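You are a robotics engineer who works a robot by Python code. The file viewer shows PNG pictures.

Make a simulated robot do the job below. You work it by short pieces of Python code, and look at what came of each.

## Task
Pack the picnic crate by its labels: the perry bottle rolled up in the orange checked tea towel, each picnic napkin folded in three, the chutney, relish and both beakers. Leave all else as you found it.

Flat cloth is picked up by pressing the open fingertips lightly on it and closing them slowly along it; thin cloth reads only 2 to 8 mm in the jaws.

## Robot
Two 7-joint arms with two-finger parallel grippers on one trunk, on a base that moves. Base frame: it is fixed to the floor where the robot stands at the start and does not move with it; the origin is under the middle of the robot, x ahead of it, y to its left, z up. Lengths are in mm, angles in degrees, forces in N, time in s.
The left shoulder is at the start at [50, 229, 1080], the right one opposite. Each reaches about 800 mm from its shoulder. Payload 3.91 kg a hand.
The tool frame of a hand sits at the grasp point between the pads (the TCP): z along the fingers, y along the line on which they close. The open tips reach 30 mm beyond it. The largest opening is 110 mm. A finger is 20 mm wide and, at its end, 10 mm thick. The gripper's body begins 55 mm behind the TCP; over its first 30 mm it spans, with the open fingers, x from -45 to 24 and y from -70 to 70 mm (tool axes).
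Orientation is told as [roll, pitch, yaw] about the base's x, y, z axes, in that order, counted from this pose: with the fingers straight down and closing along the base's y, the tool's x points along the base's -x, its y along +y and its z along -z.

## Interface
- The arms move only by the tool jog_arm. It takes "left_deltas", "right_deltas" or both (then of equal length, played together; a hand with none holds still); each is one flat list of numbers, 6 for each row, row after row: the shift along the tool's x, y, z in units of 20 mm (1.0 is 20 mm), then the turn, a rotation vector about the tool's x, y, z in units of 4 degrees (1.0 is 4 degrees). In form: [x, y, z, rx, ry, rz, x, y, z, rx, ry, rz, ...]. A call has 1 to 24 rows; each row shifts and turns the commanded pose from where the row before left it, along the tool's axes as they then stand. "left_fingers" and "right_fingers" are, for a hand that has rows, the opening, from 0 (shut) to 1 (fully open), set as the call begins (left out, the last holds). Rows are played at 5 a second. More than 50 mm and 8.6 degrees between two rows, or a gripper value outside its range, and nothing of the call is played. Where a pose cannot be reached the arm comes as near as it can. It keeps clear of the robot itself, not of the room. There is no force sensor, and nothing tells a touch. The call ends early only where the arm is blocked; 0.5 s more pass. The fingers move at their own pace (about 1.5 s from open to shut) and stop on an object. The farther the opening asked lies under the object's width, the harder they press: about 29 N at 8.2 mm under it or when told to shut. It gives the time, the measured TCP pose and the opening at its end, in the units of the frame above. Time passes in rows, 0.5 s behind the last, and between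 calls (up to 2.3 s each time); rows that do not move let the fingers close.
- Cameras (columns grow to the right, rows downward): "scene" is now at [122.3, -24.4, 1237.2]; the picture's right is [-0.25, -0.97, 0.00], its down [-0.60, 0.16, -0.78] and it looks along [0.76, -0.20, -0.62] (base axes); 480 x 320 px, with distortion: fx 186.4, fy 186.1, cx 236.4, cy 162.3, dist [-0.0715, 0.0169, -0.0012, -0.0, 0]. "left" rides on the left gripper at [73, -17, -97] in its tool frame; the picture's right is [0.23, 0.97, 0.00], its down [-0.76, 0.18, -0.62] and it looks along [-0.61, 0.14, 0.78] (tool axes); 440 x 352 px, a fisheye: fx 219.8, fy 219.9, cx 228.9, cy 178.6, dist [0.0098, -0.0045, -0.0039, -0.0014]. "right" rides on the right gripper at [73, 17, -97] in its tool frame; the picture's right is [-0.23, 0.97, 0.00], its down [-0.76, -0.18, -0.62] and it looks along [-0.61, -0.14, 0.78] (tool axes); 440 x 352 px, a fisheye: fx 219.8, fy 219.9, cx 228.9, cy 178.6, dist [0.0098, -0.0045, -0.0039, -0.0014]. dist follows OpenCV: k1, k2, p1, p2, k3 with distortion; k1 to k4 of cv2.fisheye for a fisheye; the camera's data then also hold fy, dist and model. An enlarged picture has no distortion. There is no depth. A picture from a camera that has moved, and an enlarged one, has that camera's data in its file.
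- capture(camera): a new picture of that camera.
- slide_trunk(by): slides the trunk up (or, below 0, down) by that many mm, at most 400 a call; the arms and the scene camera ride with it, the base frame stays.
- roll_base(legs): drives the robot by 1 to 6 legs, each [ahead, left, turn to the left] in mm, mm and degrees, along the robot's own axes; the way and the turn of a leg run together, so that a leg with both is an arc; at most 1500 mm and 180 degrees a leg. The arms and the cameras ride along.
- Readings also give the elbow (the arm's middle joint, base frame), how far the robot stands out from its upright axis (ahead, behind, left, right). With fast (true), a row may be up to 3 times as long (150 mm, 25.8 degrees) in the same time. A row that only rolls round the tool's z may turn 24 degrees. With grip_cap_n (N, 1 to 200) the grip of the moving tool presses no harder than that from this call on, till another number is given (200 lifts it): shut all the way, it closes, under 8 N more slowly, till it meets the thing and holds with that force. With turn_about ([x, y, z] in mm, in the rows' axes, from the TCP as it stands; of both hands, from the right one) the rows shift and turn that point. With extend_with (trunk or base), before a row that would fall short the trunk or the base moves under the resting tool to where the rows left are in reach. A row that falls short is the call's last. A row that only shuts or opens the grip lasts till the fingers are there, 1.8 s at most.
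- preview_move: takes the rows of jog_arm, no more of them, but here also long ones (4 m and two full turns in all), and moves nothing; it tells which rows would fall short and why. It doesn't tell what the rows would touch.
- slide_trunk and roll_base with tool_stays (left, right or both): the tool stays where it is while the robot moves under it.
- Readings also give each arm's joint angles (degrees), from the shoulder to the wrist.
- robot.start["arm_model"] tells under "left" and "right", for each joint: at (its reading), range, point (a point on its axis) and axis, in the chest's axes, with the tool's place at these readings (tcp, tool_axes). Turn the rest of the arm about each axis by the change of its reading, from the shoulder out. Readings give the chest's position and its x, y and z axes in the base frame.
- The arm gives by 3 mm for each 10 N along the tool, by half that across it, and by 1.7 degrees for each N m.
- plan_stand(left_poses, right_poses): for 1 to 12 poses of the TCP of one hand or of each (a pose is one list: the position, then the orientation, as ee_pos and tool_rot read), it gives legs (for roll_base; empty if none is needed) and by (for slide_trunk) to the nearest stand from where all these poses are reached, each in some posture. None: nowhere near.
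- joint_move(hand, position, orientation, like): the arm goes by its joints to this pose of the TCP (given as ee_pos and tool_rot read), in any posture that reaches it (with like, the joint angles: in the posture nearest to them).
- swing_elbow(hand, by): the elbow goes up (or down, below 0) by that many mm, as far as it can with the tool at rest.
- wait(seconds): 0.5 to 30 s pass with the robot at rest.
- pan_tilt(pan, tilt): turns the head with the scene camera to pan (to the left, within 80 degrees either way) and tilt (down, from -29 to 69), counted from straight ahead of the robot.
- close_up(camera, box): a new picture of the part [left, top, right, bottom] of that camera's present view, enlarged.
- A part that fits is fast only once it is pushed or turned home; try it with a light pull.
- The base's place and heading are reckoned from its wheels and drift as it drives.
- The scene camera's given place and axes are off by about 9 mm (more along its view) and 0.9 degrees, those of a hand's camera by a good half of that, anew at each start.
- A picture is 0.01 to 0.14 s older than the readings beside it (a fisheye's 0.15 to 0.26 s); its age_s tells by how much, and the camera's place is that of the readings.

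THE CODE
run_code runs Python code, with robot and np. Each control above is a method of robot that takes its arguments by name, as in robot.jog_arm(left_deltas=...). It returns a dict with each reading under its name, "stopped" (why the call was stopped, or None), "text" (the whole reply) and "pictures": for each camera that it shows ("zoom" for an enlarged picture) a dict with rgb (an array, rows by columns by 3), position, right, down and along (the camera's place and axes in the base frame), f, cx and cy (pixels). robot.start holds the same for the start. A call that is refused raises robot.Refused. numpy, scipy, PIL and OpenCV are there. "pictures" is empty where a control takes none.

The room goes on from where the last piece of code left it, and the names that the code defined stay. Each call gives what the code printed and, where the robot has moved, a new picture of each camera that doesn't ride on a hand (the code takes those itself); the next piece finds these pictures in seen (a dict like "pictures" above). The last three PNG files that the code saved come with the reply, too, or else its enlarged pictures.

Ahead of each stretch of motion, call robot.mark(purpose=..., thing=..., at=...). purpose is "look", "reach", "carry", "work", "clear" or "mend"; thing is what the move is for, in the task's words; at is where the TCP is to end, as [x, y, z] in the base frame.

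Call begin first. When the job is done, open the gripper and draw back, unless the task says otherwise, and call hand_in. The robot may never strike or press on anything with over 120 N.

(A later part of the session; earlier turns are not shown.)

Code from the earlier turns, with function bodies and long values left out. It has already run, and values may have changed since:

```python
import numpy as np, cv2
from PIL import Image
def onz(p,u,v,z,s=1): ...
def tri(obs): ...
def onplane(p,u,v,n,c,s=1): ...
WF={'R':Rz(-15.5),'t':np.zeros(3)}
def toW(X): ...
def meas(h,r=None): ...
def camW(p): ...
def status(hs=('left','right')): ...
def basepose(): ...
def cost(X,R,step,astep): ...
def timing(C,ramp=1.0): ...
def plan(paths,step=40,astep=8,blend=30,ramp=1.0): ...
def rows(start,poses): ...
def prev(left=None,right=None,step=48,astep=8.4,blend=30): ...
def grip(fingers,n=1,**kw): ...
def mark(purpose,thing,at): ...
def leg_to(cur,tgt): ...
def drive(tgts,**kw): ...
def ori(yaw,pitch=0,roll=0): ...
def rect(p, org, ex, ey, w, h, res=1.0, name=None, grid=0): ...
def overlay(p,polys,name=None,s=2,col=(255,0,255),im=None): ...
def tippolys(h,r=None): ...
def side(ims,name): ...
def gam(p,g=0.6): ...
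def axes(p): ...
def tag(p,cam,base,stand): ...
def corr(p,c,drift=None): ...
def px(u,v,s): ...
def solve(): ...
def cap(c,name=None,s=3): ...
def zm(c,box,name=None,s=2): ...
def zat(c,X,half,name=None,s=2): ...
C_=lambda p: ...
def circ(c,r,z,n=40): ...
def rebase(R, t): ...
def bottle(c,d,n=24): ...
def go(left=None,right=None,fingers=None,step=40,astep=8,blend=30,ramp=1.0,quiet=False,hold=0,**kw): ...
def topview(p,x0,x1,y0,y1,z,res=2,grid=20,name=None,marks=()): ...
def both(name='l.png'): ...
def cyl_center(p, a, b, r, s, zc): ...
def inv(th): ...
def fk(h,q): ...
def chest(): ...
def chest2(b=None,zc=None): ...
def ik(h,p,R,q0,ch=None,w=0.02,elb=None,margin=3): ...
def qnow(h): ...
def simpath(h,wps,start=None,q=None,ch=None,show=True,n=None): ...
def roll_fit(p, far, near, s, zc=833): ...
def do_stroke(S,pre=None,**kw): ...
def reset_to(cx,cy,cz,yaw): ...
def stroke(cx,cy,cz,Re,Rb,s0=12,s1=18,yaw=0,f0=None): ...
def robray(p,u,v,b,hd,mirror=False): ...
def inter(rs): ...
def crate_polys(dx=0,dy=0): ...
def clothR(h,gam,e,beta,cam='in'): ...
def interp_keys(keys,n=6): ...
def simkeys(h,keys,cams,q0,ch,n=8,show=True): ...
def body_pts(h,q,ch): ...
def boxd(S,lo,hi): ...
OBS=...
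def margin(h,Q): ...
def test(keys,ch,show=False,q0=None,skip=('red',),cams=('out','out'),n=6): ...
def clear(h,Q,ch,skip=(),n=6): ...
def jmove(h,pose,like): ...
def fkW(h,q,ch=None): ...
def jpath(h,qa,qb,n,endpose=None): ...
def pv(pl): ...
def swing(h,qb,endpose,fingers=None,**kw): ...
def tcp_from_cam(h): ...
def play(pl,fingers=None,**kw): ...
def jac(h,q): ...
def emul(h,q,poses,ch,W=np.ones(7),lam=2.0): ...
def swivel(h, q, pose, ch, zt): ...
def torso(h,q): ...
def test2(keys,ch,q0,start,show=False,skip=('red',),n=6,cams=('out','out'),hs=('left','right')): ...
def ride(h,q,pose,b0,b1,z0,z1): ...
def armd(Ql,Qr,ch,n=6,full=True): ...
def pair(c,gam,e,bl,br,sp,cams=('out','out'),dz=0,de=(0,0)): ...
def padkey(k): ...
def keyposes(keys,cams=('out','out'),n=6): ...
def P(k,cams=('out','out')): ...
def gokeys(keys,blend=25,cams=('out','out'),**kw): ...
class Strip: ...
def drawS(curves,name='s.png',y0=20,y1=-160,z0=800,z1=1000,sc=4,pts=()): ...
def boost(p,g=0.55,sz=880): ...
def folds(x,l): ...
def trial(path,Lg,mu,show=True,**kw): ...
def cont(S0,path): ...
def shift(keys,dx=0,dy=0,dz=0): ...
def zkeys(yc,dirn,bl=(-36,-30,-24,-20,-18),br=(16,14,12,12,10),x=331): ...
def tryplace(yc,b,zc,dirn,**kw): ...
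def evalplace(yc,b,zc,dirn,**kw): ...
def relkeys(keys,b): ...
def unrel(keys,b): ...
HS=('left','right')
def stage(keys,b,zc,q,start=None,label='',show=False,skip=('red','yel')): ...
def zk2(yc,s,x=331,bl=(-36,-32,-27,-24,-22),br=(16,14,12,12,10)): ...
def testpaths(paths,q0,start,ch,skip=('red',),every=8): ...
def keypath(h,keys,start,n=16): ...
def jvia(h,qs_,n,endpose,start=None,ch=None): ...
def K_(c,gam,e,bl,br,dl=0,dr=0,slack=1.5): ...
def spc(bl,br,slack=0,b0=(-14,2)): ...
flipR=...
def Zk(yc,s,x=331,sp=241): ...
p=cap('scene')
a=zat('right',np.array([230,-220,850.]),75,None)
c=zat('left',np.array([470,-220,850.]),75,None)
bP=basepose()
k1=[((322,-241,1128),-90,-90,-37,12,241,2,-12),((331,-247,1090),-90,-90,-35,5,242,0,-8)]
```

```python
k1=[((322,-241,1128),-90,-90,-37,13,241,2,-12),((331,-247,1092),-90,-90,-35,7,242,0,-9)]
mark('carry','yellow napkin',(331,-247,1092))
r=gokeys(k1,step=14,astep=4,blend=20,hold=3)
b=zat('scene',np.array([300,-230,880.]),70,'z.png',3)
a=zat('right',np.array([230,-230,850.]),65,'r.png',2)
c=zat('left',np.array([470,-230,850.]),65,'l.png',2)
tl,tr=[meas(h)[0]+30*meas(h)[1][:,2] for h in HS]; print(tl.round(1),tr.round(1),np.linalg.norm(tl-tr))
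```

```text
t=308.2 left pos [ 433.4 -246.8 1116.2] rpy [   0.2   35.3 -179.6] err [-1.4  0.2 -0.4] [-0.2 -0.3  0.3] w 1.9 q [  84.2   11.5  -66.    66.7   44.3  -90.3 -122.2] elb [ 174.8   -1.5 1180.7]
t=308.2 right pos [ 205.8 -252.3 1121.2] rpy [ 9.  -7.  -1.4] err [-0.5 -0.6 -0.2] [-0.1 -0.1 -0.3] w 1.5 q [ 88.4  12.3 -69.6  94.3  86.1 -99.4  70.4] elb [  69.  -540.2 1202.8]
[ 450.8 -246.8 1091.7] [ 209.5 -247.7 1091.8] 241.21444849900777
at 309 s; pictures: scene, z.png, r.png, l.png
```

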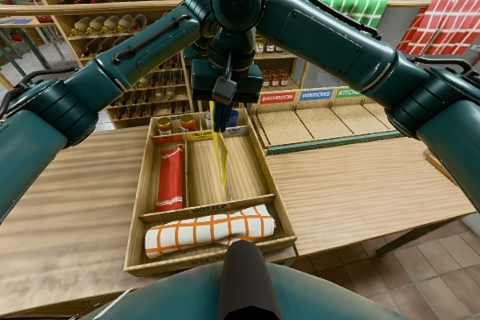

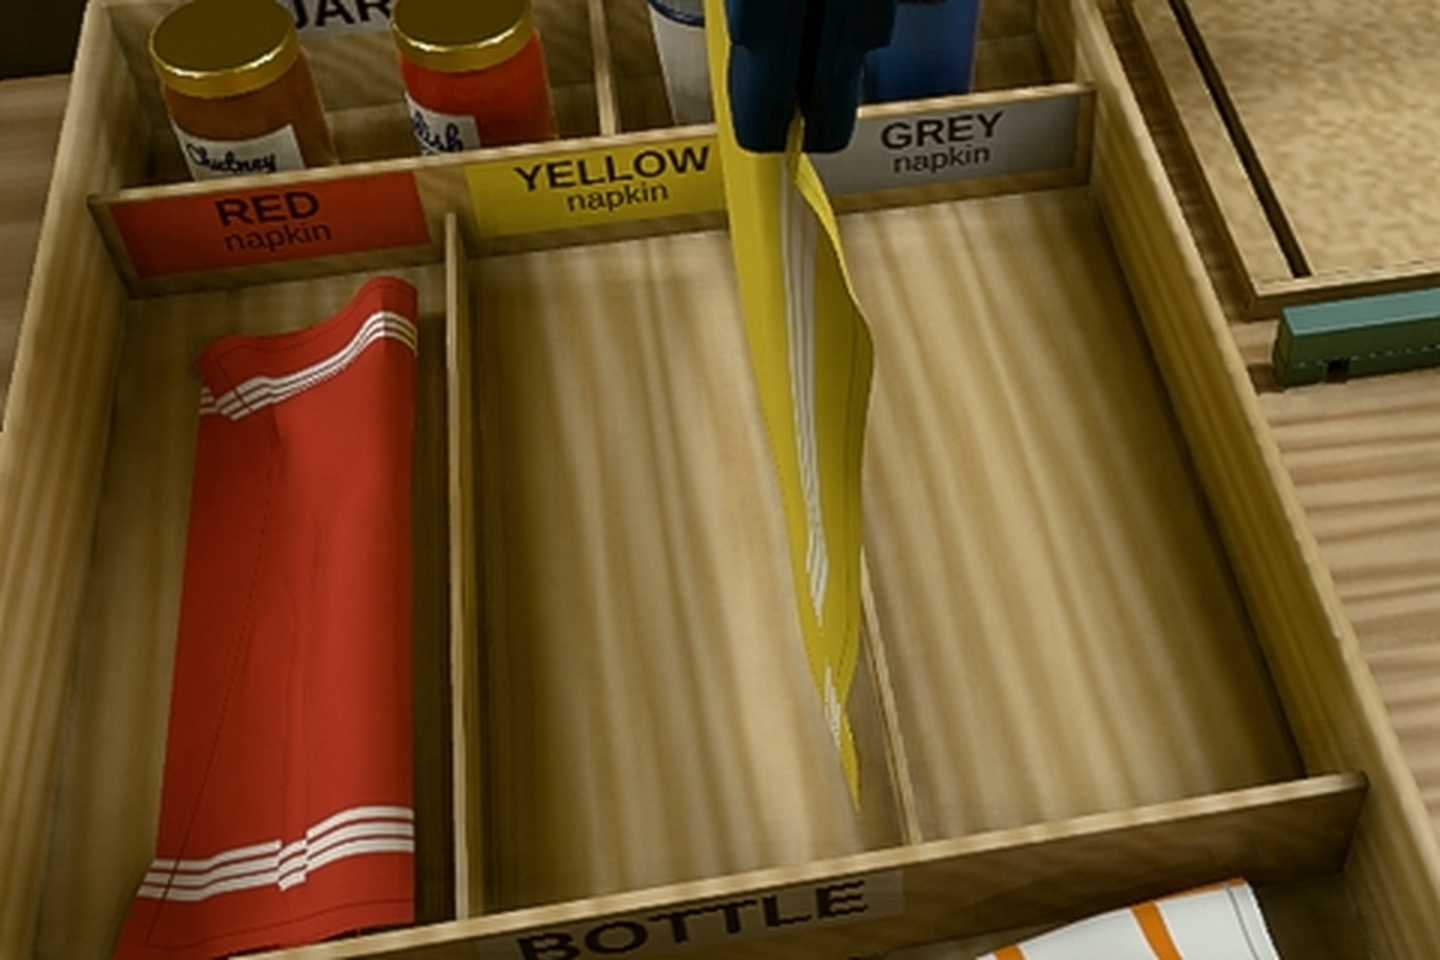

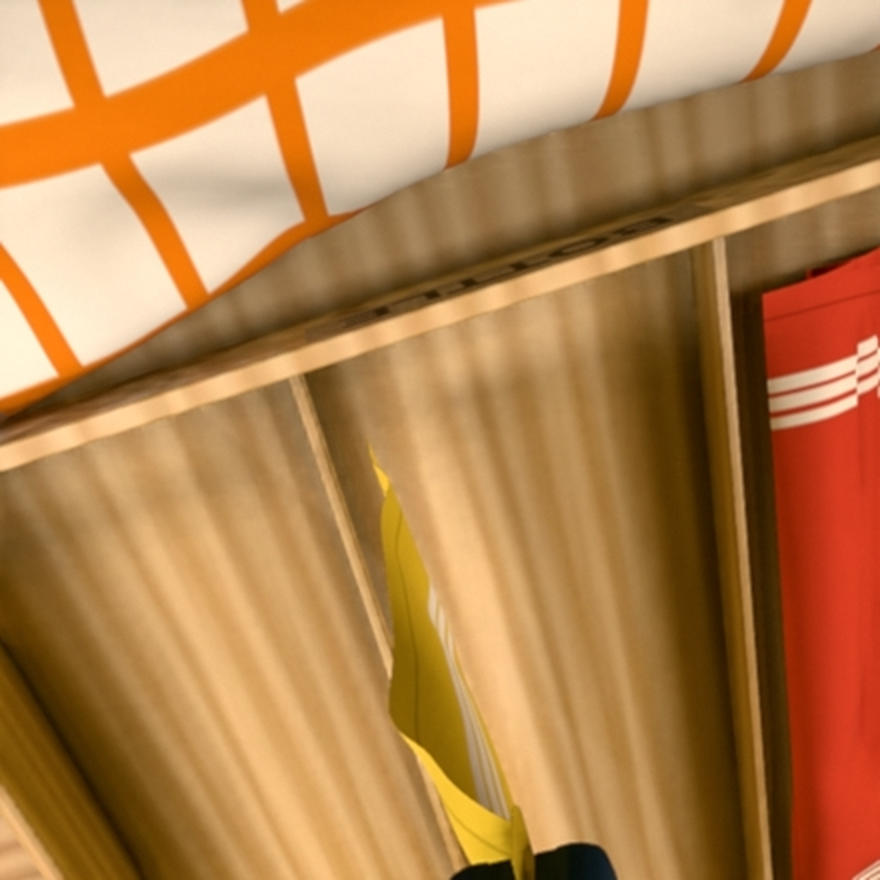

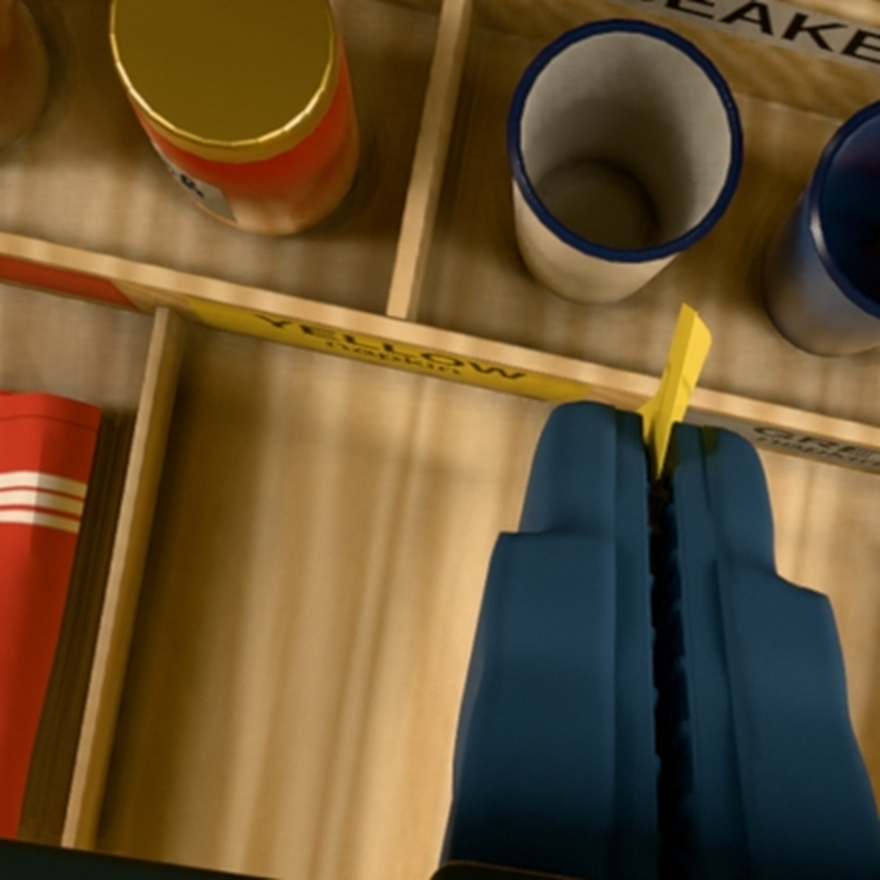

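```python
print(tri([(b,858,812,3),(a,370,443,2)]))
for z in (822,830,838): print(z,onz(b,858,812,z,3).round(1),onz(a,370,443,z,2).round(1),[onz(b,u,v,z,3).round() for u,v in ((800,640),(770,440),(742,300),(731,240))])
print('dividers',onz(b,461,915,835,3).round(1),onz(b,913,840,835,3).round(1),onz(b,451,216,835,3).round(1),onz(a,719,245,835,2).round(1),onz(a,297,378,835,2).round(1),onz(c,163,312,835,2).round(1))
def trial2(path,Lg,mu,walls,held=15,**kw):
    S=Strip(Lg,mu,muc=mu,held=held,walls=walls,**kw); S.init(path[0][:2]); cs=[]
    for i in range(len(path)-1): cs.append(S.run(path[i:i+2],ds=1.5))
    cs.append(S.release(30)); x=S.x
    print(Lg,mu,'foot',x[0].round(),'folds',folds(x,S.l),'end',x[-1].round(),'h',(x[:,1].max()-809.5).round()); return cs
wl=((-137,-1,835),(-268,1,835)); ims=[]
path=[(-247,1092,0),(-247,1082,0),(-205,1060,0),(-149,990,0),(-189,989,0),(-250,908,0),(-223,894,0),(-195,866,0),(-174,826,-12)]
for Lg in (14,20): ims.append(drawS(trial2(path,Lg,0.8,wl),None,y0=-110,y1=-290,z1=920,sc=3))
side(ims,'s.png')
```

```text
(array([ 198. , -252.1,  837.4]), [1.8, 1.8])
822 [ 207.  -254.8  822. ] [ 201.3 -250.3  822. ] [array([ 276., -246.,  822.]), array([ 369., -248.,  822.]), array([ 445., -246.,  822.]), array([ 481., -246.,  822.])]
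830 [ 202.2 -254.3  830. ] [ 199.7 -250.3  830. ] [array([ 270., -246.,  830.]), array([ 361., -247.,  830.]), array([ 437., -246.,  830.]), array([ 472., -246.,  830.])]
838 [ 197.3 -253.8  838. ] [ 198.2 -250.3  838. ] [array([ 265., -245.,  838.]), array([ 354., -247.,  838.]), array([ 428., -246.,  838.]), array([ 463., -245.,  838.])]
dividers [ 187.1 -134.5  835. ] [ 186.4 -268.8  835. ] [ 502.2 -136.5  835. ] [ 178.4 -131.8  835. ] [ 176.7 -265.8  835. ] [ 500.  -136.1  835. ]
14 0.8 foot [-244.  809.] folds [(90, -159), (180, -244)] end [-150.  818.] h 15.0
20 0.8 foot [-244.  809.] folds [(90, -157), (190, -243)] end [-159.  828.] h 21.0
at 309 s; pictures: s.png
```

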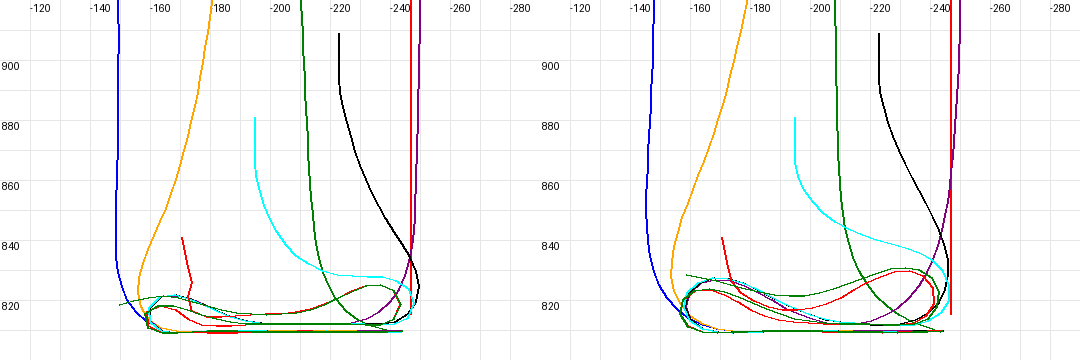

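```python
k2=[((331,-249,1083),-90,-90,-35,7,242,0,-9),((331,-207,1063),-90,-90,-32,7,242,0,-8),((331,-194,1050),-90,-90,-30,7,242,0,-8)]
mark('work','yellow napkin',(331,-194,1050))
r=gokeys(k2,step=8,astep=4,blend=6,hold=2)
b=zat('scene',np.array([300,-210,860.]),60,'z.png',3)
a=zat('right',np.array([230,-220,830.]),55,'r.png',2)
c=zat('left',np.array([470,-220,830.]),55,'l.png',2)
```

```text
t=311.3 left pos [ 436.1 -195.1 1075.6] rpy [  -0.1   30.1 -179.9] err [-0.9 -1.1 -0.4] [ 0.1 -0.1  0.2] w 1.9 q [  79.6   19.2  -64.8   70.9   47.7  -90.  -125.6] elb [ 169.8   39.5 1160. ]
t=311.3 right pos [ 204.6 -199.4 1079. ] rpy [ 8.  -6.8 -1. ] err [-1.7 -1.2 -0.5] [-0.1  0.1 -0. ] w 1.5 q [ 85.5   4.1 -74.1  90.4  80.9 -95.9  73.6] elb [  82.4 -496.2 1187. ]
at 312 s; pictures: scene, z.png, r.png, l.png
```

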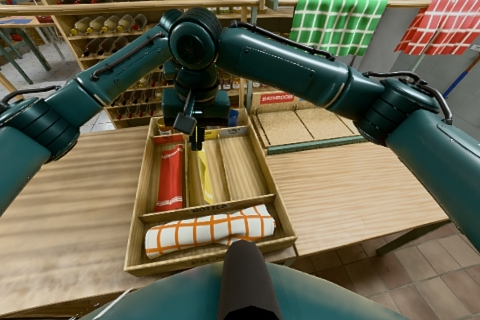

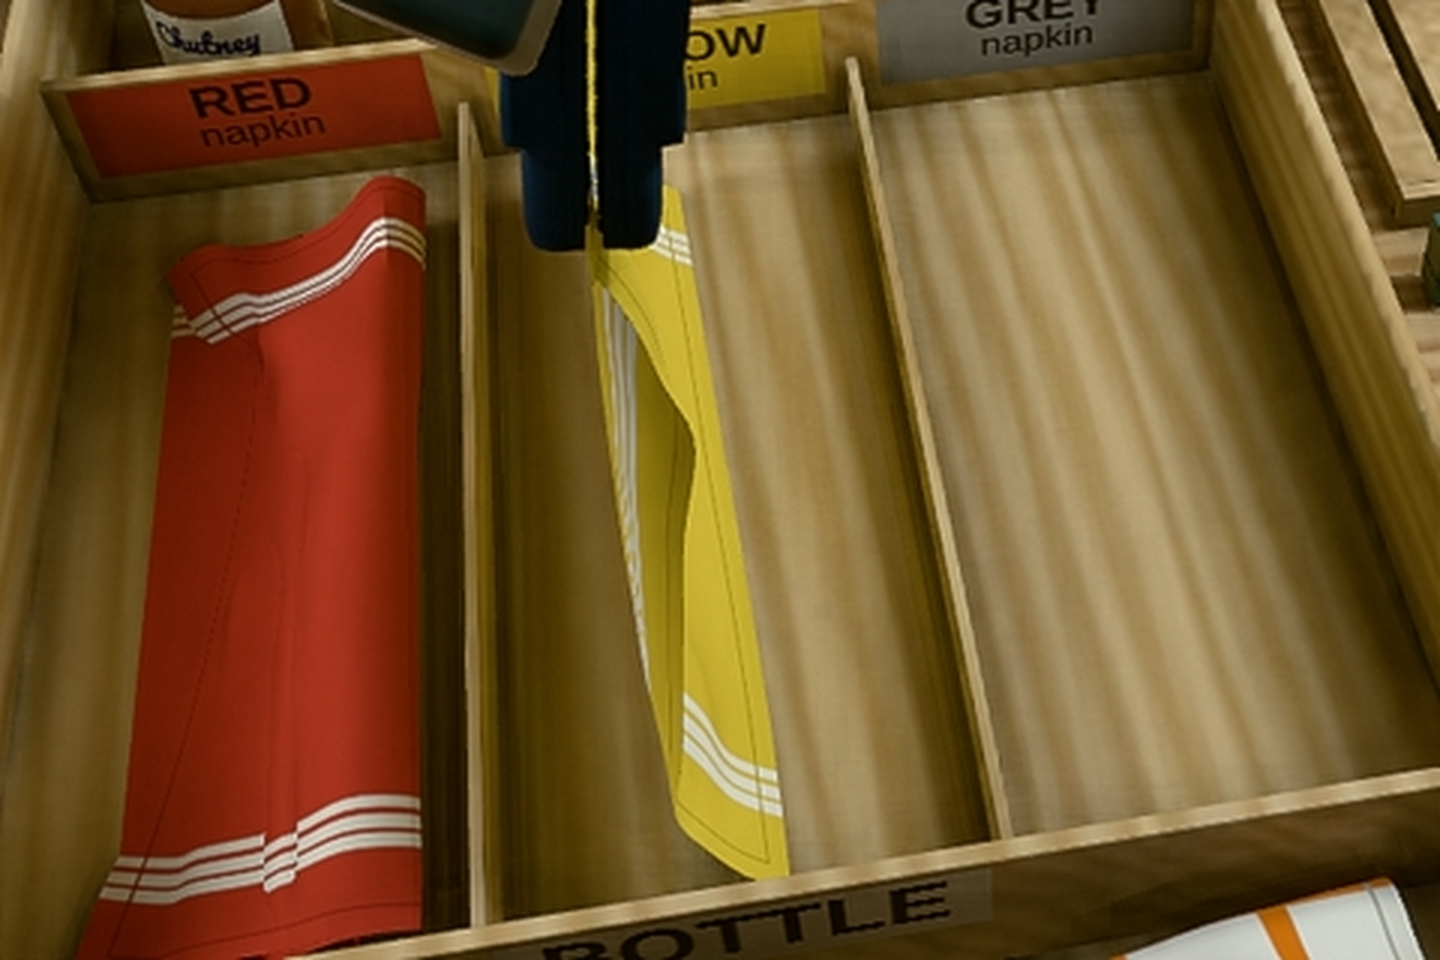

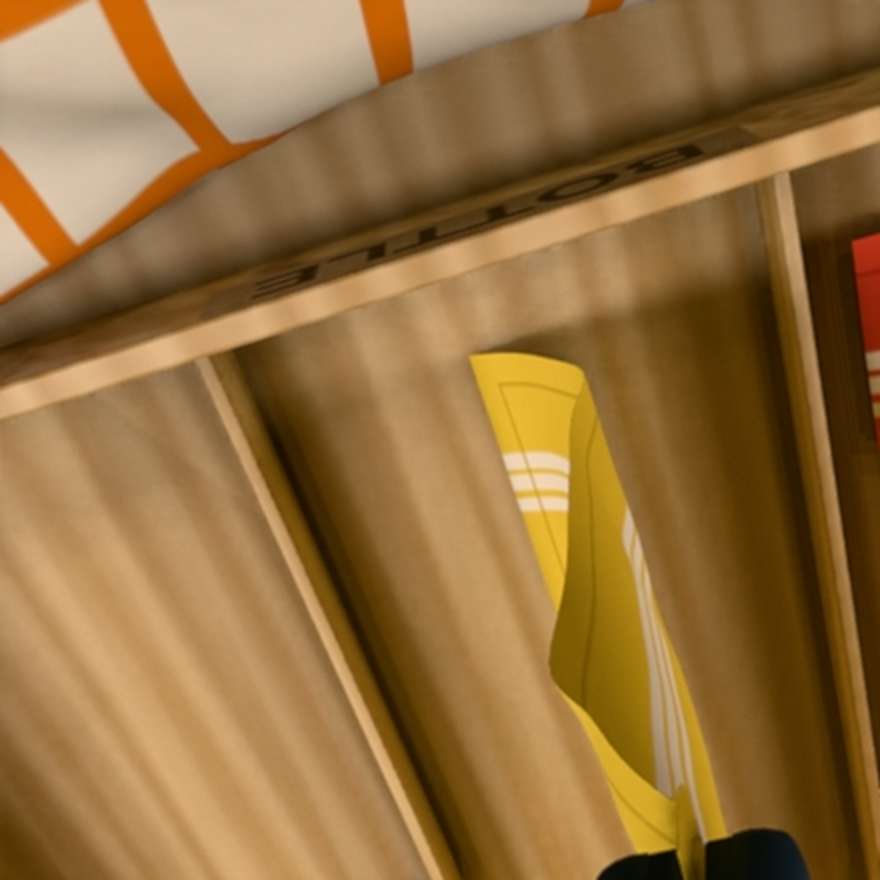

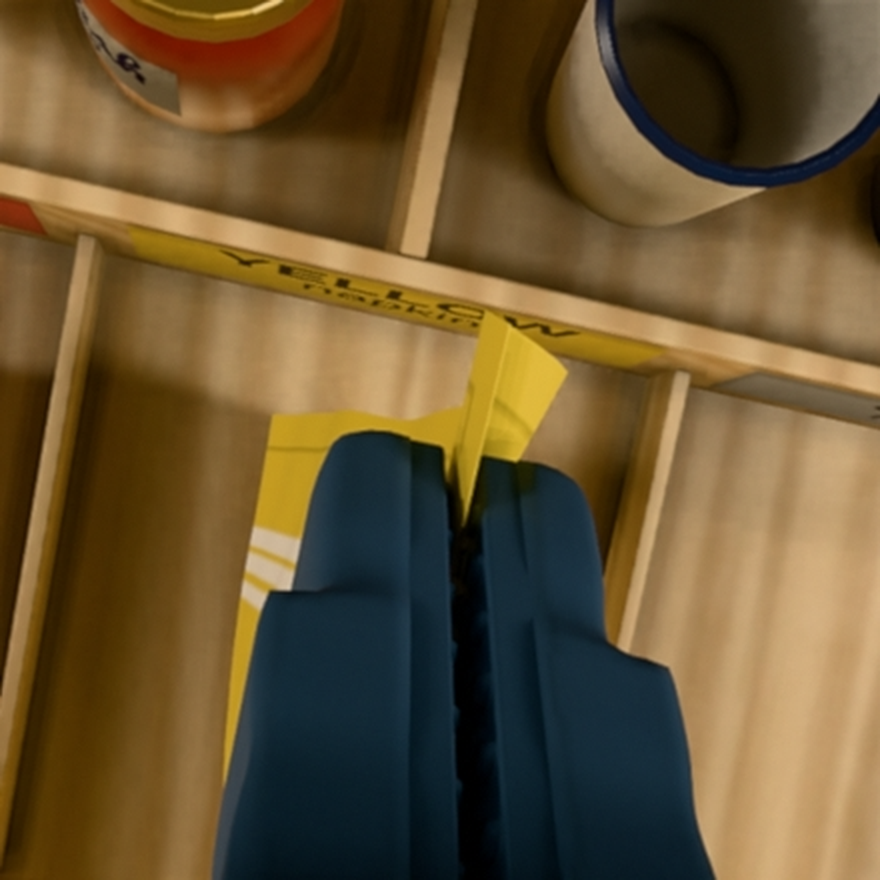

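```python
print(onz(b,789,875,809.5,3).round(1),onz(a,470,355,809.5,2).round(1),onz(b,678,188,809.5,3).round(1))
Xn=onz(a,470,355,809.5,2)[0]
print([onplane(a,*uv,[1,0,0],Xn,2).round(1) for uv in [(470,355),(520,353),(560,360),(583,372),(572,420),(568,520),(552,660)]])
Xn=onz(b,789,875,809.5,3)[0]
print([onplane(b,*uv,[1,0,0],Xn,3).round(1) for uv in [(789,875),(750,880),(710,857),(680,830),(676,800),(685,660),(695,450)]])
print(onz(c,270,415,830,2),onz(c,270,415,870,2))
```

```text
[ 199.6 -212.4  809.5] [ 197.6 -211.8  809.5] [ 474.9 -204.6  809.5]
[array([ 197.6, -211.8,  809.5]), array([ 197.6, -199.7,  822.9]), array([ 197.6, -191.2,  840.5]), array([ 197.6, -187.2,  856.3]), array([ 197.6, -192.8,  888.5]), array([ 197.6, -198.7,  943.9]), array([ 197.6, -205.9,  996.9])]
[array([ 199.6, -212.4,  809.5]), array([ 199.6, -202. ,  810.4]), array([ 199.6, -193.1,  825.5]), array([ 199.6, -187.2,  841.2]), array([ 199.6, -188. ,  855.6]), array([ 199.6, -197.4,  914.4]), array([ 199.6, -208.3,  987.5])]
[ 473.7 -180.3  830. ] [ 471.2 -180.   870. ]
at 312 s; pictures: none, as the robot has not moved
```

```python
mark('mend','yellow napkin',(331,-258,1068))
r=gokeys([((331,-206,1070),-90,-90,-32,7,242,0,-8),((331,-258,1068),-90,-90,-33,7,242,0,-8)],step=11,astep=4,blend=12,hold=2,quiet=True)
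mark('work','yellow napkin',(331,-205,1034))
r=gokeys([((331,-222,1052),-90,-90,-31,7,242,0,-8),((331,-204,1034),-90,-90,-29,7,242,0,-8)],step=8,astep=4,blend=6,hold=2)
b=zat('scene',np.array([300,-210,860.]),60,'z.png',3)
a=zat('right',np.array([230,-220,830.]),55,'r.png',2)
c=zat('left',np.array([470,-220,830.]),55,'l.png',2)
```

```text
t=317.0 left pos [ 437.4 -203.7 1060.4] rpy [   0.2   28.6 -179.8] err [-0.1  0.3  0.2] [-0.2  0.4  0.1] w 1.9 q [  78.7   17.2  -64.8   68.1   47.5  -89.  -125.8] elb [ 175.3   30.3 1155.1]
t=317.0 right pos [ 205.  -208.  1062.2] rpy [ 8.  -6.8 -1. ] err [-1.4  0.1 -1.3] [-0.1  0.1 -0. ] w 1.5 q [ 84.3   6.1 -75.4  91.9  80.2 -94.4  73. ] elb [  80.5 -509.8 1179.4]
at 317 s; pictures: scene, z.png, r.png, l.png
```

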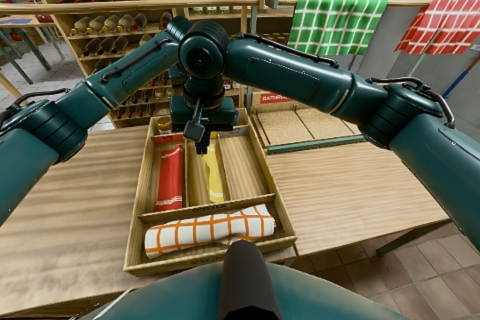

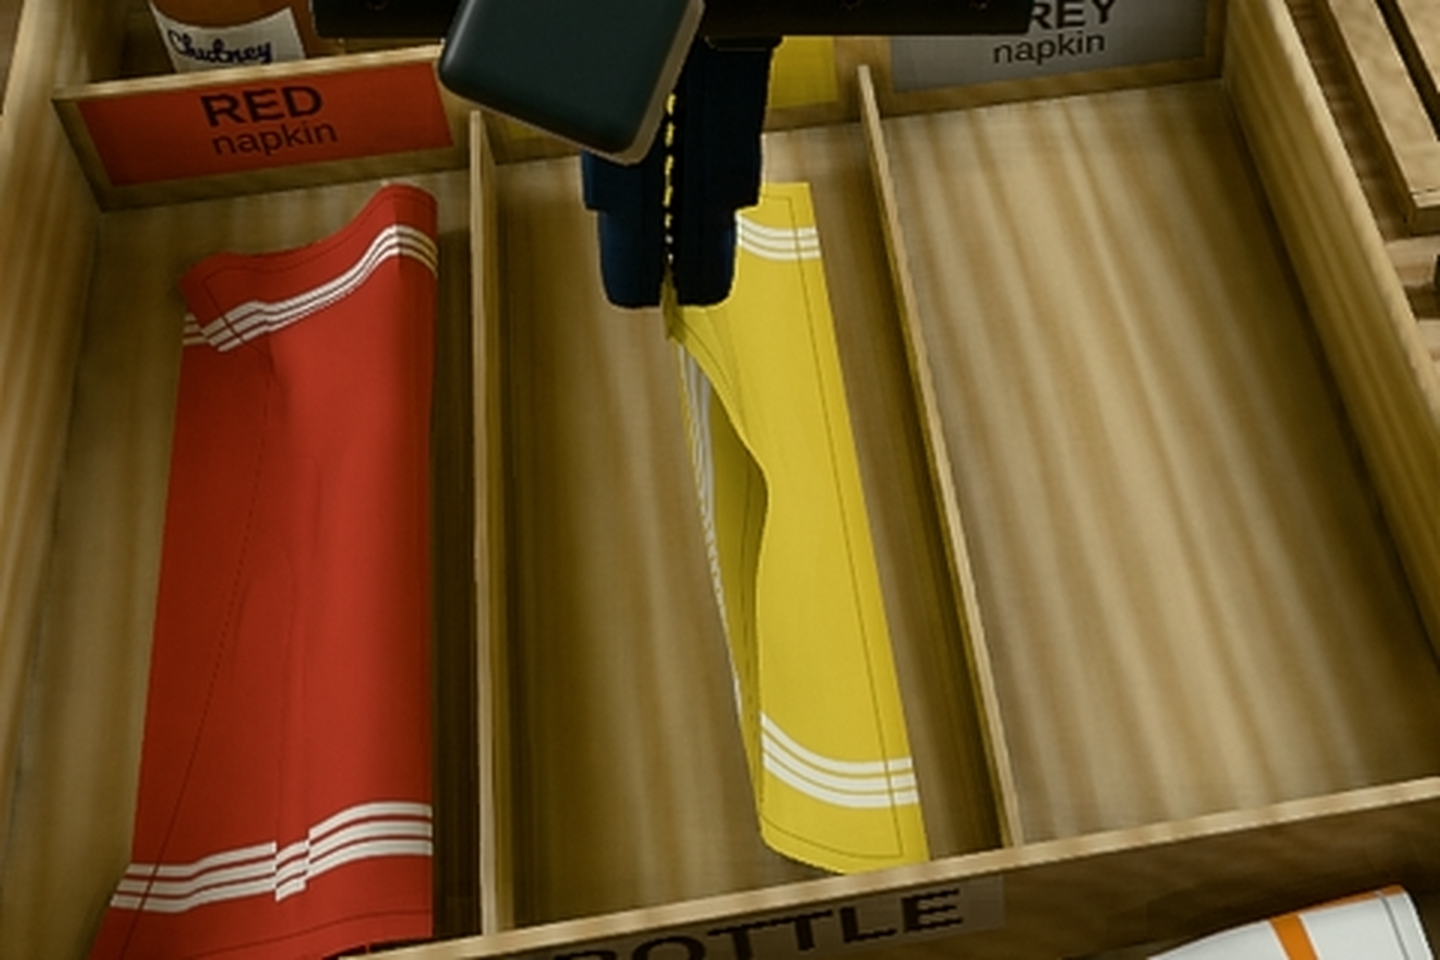

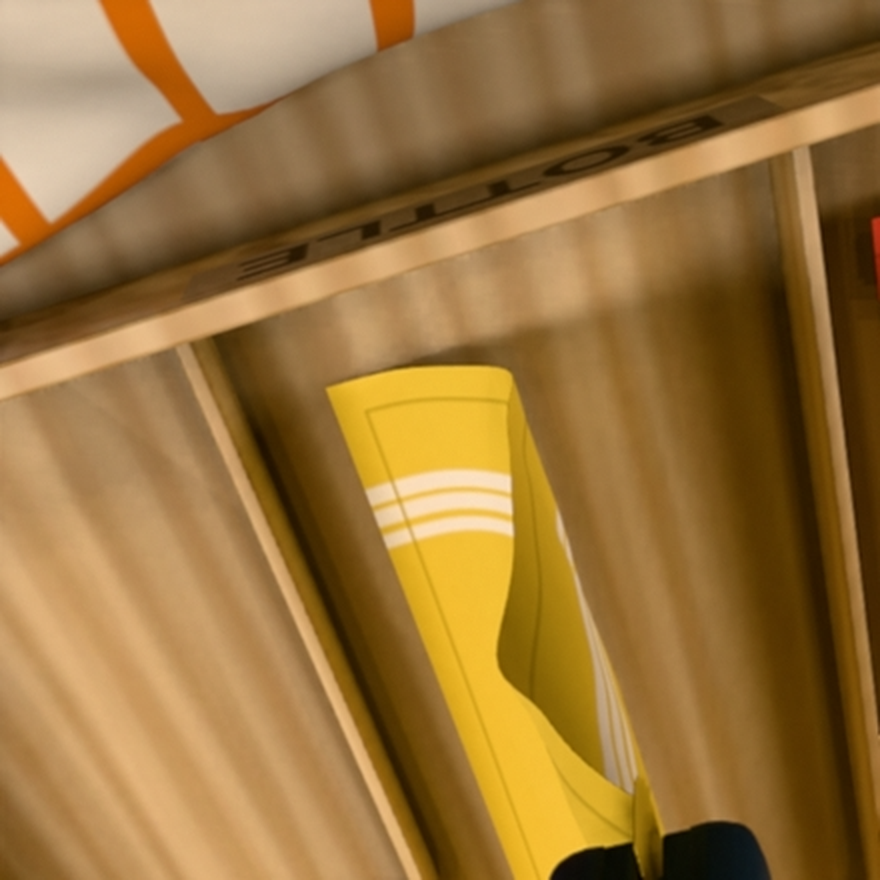

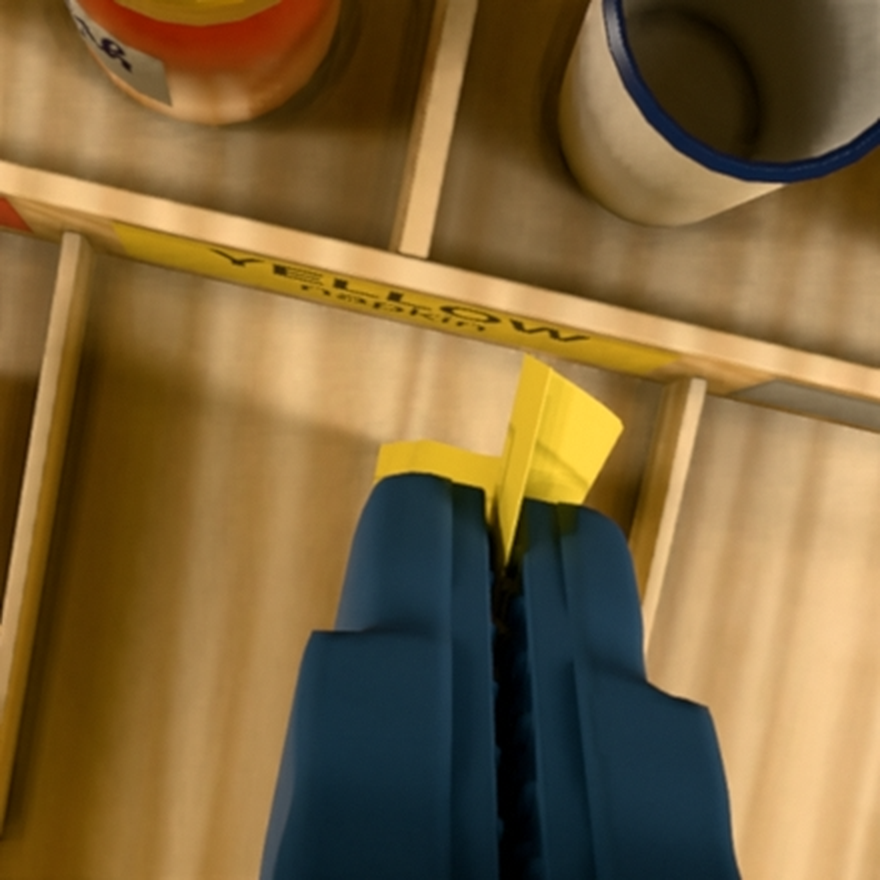

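```python
print(onz(a,328,386,809.5,2).round(1),onz(b,808,183,809.5,3).round(1),onz(b,927,858,809.5,3).round(1))
Xn=onz(a,328,386,809.5,2)[0]
pr_=np.array([onplane(a,*uv,[1,0,0],Xn,2) for uv in [(328,386),(380,371),(430,365),(480,365),(505,368),(513,385),(512,470),(505,600),(497,660)]]);print(pr_.round(1))
Xs=onz(b,913,784,809.5,3)[0]
ps_=np.array([onplane(b,*uv,[1,0,0],Xs,3) for uv in [(913,784),(880,786),(840,781),(800,763),(762,733)]]);print(ps_.round(1))
cs=[]
for hang in (250,256,262):
  for Lg in (20,):
    S=Strip(Lg,0.8,held=5*round((280-hang)/5),walls=wl); S.init((-244,1066+hang-250)); S.run([(-244,1066+hang-250,0),(-243,1059.5+hang-250,0),(-226,1050+hang-250,0),(-204,1033,0)],ds=1.5); cs.append(S.x)
drawS(cs,y0=-150,y1=-290,z1=930,sc=5,pts=list(pr_[:,1:])+list(ps_[:,1:]))
```

```text
[ 198.1 -245.3  809.5] [ 473.9 -245.8  809.5] [ 200.6 -246.7  809.5]
[[ 198.1 -245.3  809.5]
 [ 198.1 -232.5  811. ]
 [ 198.1 -220.5  819.8]
 [ 198.1 -209.3  833.1]
 [ 198.1 -204.3  841.8]
 [ 198.1 -203.7  856.3]
 [ 198.1 -208.4  908.5]
 [ 198.1 -214.3  964.6]
 [ 198.1 -217.   984. ]]
[[ 224.3 -246.3  809.5]
 [ 224.3 -237.2  811.3]
 [ 224.3 -226.6  817.1]
 [ 224.3 -216.7  829.2]
 [ 224.3 -208.2  846.3]]
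at 317 s; pictures: s.png
```

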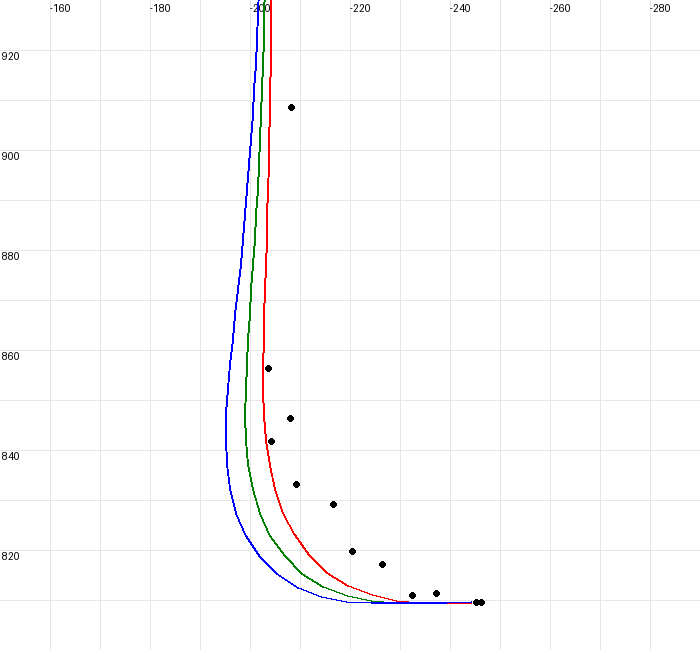

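```python
baseY={}
for Lg in (16,22):
    S=Strip(Lg,0.8,muc=0.8,held=30,walls=wl,L=277,N=55); z0=809.5+(55-S.nh)*S.l; S.init((-244,z0+3)); S.run([(-244,z0+3,0),(-243,z0,0),(-226,z0-8,0),(-204,1033,0)],ds=1.5); baseY[Lg]=S; print(z0,S.x[0])
ims=[]
for path in ([(-204,1033,0),(-146,975,0),(-186,975,0),(-254,892,0),(-226,878,0),(-198,852,0),(-182,826,-12)],[(-204,1033,0),(-146,972,0),(-186,972,0),(-254,888,0),(-226,876,0),(-198,852,0),(-182,826,-12)]):
    print(path)
    for Lg in (16,22): ims.append(drawS(cont(baseY[Lg],path),None,y0=-110,y1=-290,z1=920,sc=3))
W_=Image.new('RGB',(1080,720));[W_.paste(im,((i%2)*540,(i//2)*360)) for i,im in enumerate(ims)];W_.save('s.png')
```

```text
1056.2818181818182 [-244.3  809.3]
1056.2818181818182 [-244.3  809.1]
[(-204, 1033, 0), (-146, 975, 0), (-186, 975, 0), (-254, 892, 0), (-226, 878, 0), (-198, 852, 0), (-182, 826, -12)]
16 foot [-245.  809.] folds [(86, -161), (176, -243)] end [-150.  817.] h 17.0
22 foot [-245.  809.] folds [(91, -161), (181, -241)] end [-152.  825.] h 25.0
[(-204, 1033, 0), (-146, 972, 0), (-186, 972, 0), (-254, 888, 0), (-226, 876, 0), (-198, 852, 0), (-182, 826, -12)]
16 foot [-245.  809.] folds [(91, -160), (176, -241)] end [-150.  820.] h 17.0
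22 foot [-245.  809.] folds [(91, -159), (181, -239)] end [-153.  826.] h 25.0
at 317 s; pictures: s.png
```

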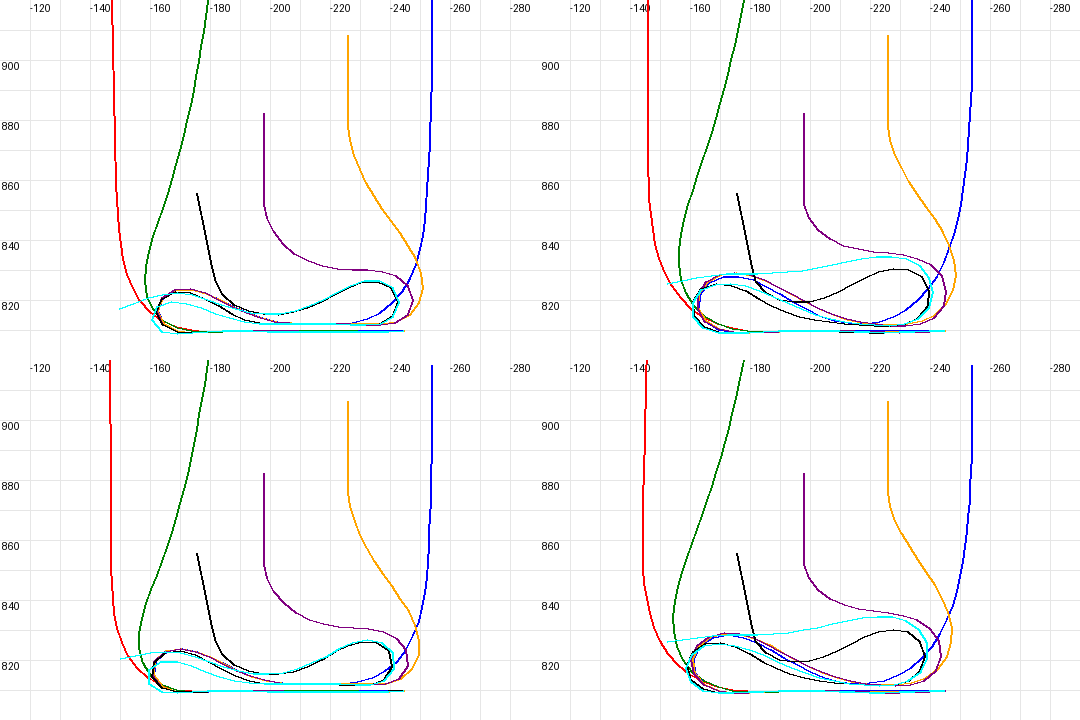

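```python
k3=[((331,-146,973),-90,-90,-24,7,242,0,-6)]
k4=[((331,-183,972),-90,-90,-24,7,242,0,-6),((331,-254,892),-90,-90,-20,7,242,0,-3)]
q=stage(k3+k4,bP,1209,{h:qnow(h) for h in HS},start={h:meas(h) for h in HS})
mark('work','yellow napkin',(331,-146,973))
r=gokeys(k3,step=11,astep=4,hold=2)
b=zat('scene',np.array([300,-210,860.]),60,'z.png',3)
a=zat('right',np.array([230,-200,830.]),60,'r.png',2)
c=zat('left',np.array([470,-200,830.]),60,'l.png',2)
```

```text
-- 
left err 0 jump 6 torso 50 margin [ 97.  25.  79.  38. 114.  30.  40.] {}
right err 0 jump 2 torso 41 margin [90. 19. 59. 51. 90. 25. 97.] {'roll': (33, 2.0, 10)}
  arms (41, 0.0, (3, 24))
t=319.4 left pos [ 440.  -144.3 1000. ] rpy [   0.    24.  -179.9] err [ 0.2  1.7 -0.4] [0.  0.  0.1] w 1.9 q [  72.2   25.   -64.2   70.6   49.9  -85.5 -129.9] elb [ 158.7   75.8 1122.2]
t=319.4 right pos [ 205.4 -149.4 1001.7] rpy [ 5.9 -7.1 -0.7] err [-0.9 -0.2 -0.9] [-0.1 -0.1  0. ] w 1.5 q [ 80.1  -4.4 -81.7  82.8  73.6 -90.1  74.5] elb [  83.2 -450.1 1154. ]
at 320 s; pictures: scene, z.png, r.png, l.png
```

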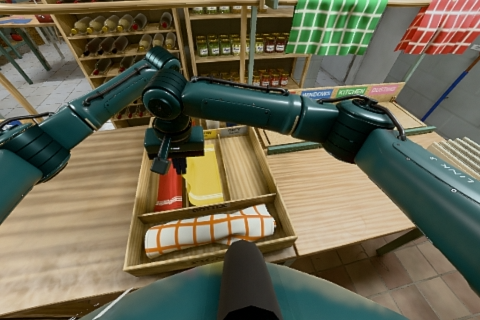

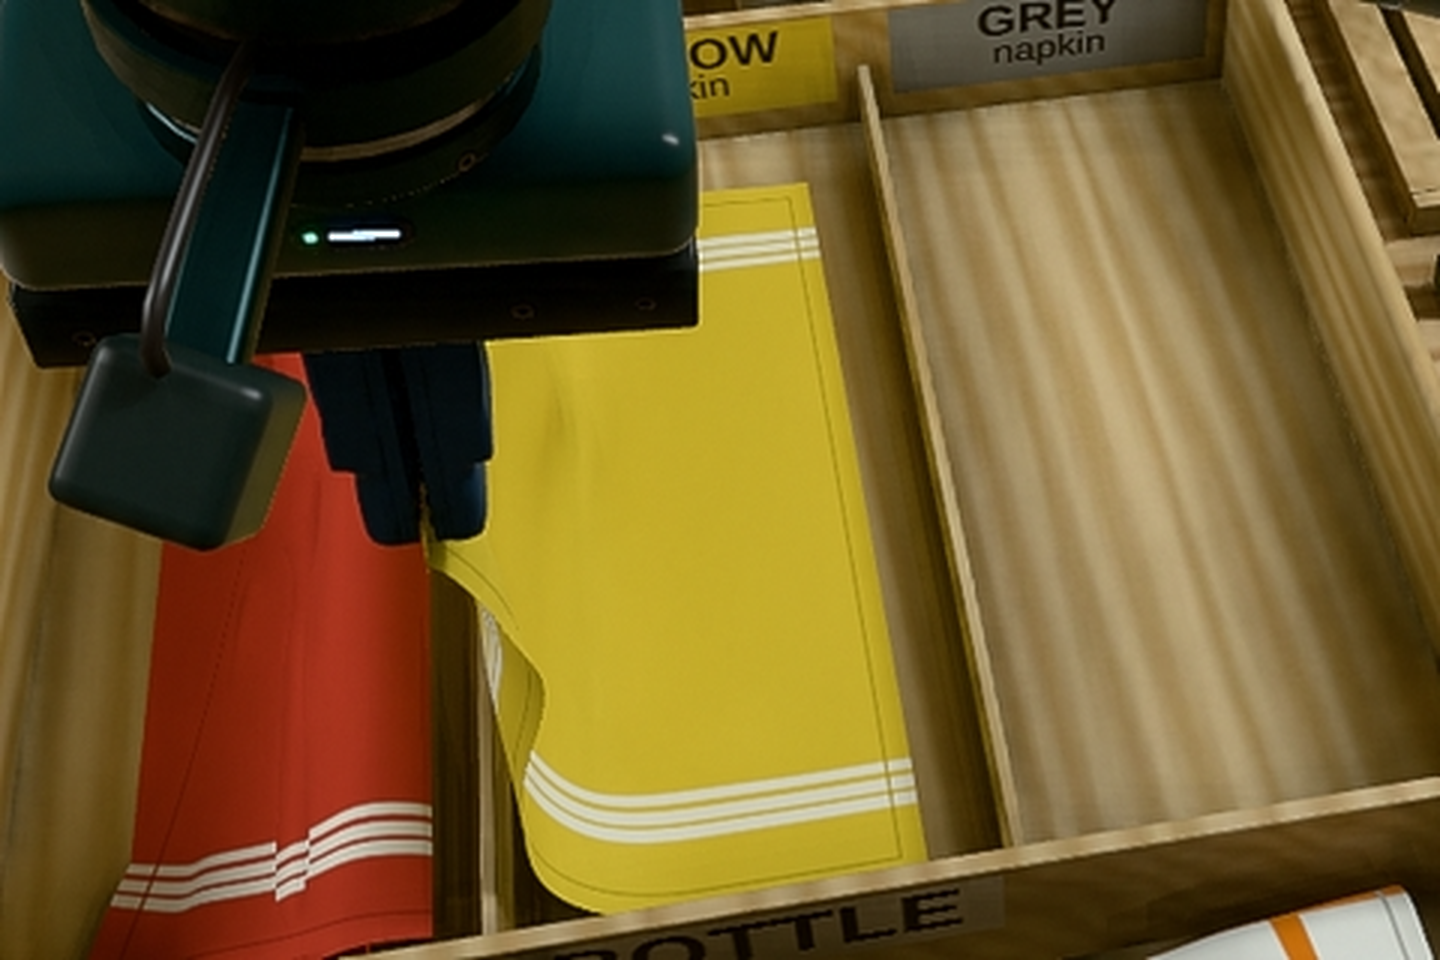

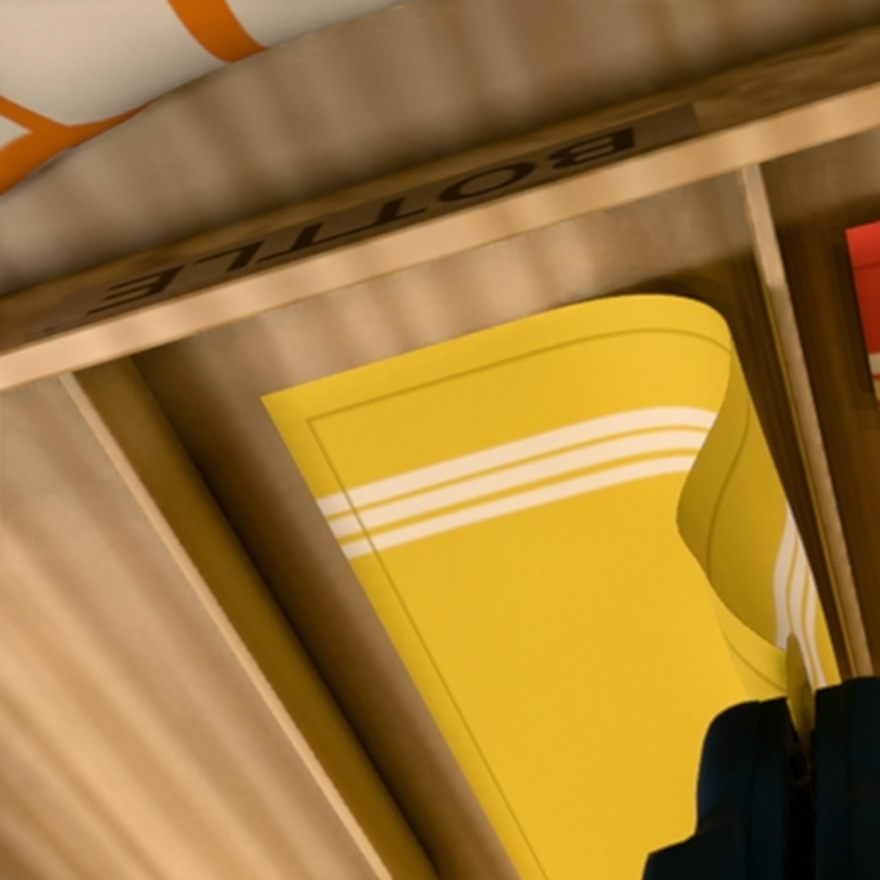

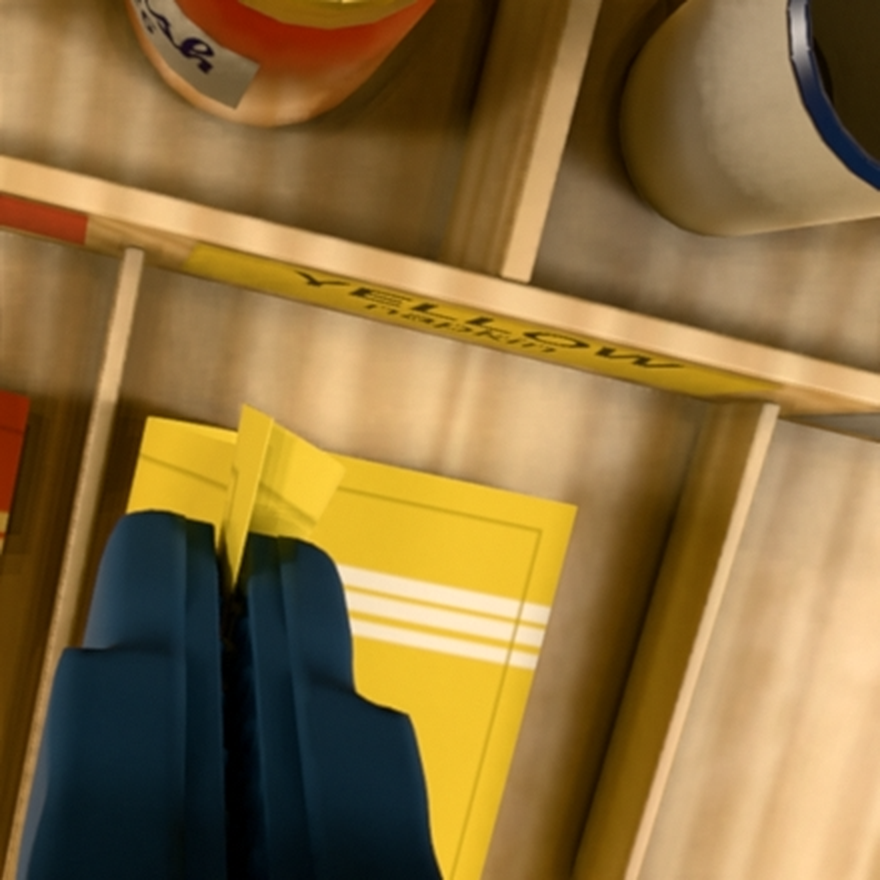

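```python
Xn=onz(a,261,397,809.5,2)[0]
pr_=np.array([onplane(a,*uv,[1,0,0],Xn,2) for uv in [(261,397),(400,355),(540,312),(600,297),(650,293),(700,300),(725,325),(726,390),(700,455),(678,515)]]);print(pr_.round(1),np.cumsum(np.linalg.norm(np.diff(pr_,axis=0),axis=1)).round())
mark('work','yellow napkin',(331,-254,892))
r=gokeys(k4,step=12,astep=5,blend=14,hold=2)
b=zat('scene',np.array([300,-210,840.]),60,'z.png',3)
a=zat('right',np.array([220,-205,825.]),70,'r.png',2)
c=zat('left',np.array([470,-205,825.]),70,'l.png',2)
```

```text
[[ 197.6 -243.4  809.5]
 [ 197.6 -211.8  809.4]
 [ 197.6 -180.6  808.8]
 [ 197.6 -167.3  811. ]
 [ 197.6 -156.7  818.5]
 [ 197.6 -147.   832.4]
 [ 197.6 -143.4  851.1]
 [ 197.6 -145.8  883. ]
 [ 197.6 -151.9  906.3]
 [ 197.6 -156.4  924.8]] [ 32.  63.  76.  89. 106. 125. 157. 181. 200.]
t=323.0 left pos [ 441.  -255.5  920.5] rpy [  -0.1   20.3 -179.8] err [-0.7 -1.5  0.3] [ 0.1 -0.3  0.2] w 1.9 q [  71.2    2.1  -67.7   41.1   46.5  -75.5 -131.2] elb [ 156.   -47.5 1111.5]
t=323.0 right pos [ 204.9 -253.8  921.1] rpy [ 3.2 -6.9 -0.4] err [-1.5  1.8 -0.6] [ 0.2  0.1 -0. ] w 1.5 q [ 72.9  12.5 -87.2  93.1  68.  -84.4  69.4] elb [  59.5 -536.7 1118. ]
at 324 s; pictures: scene, z.png, r.png, l.png
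```

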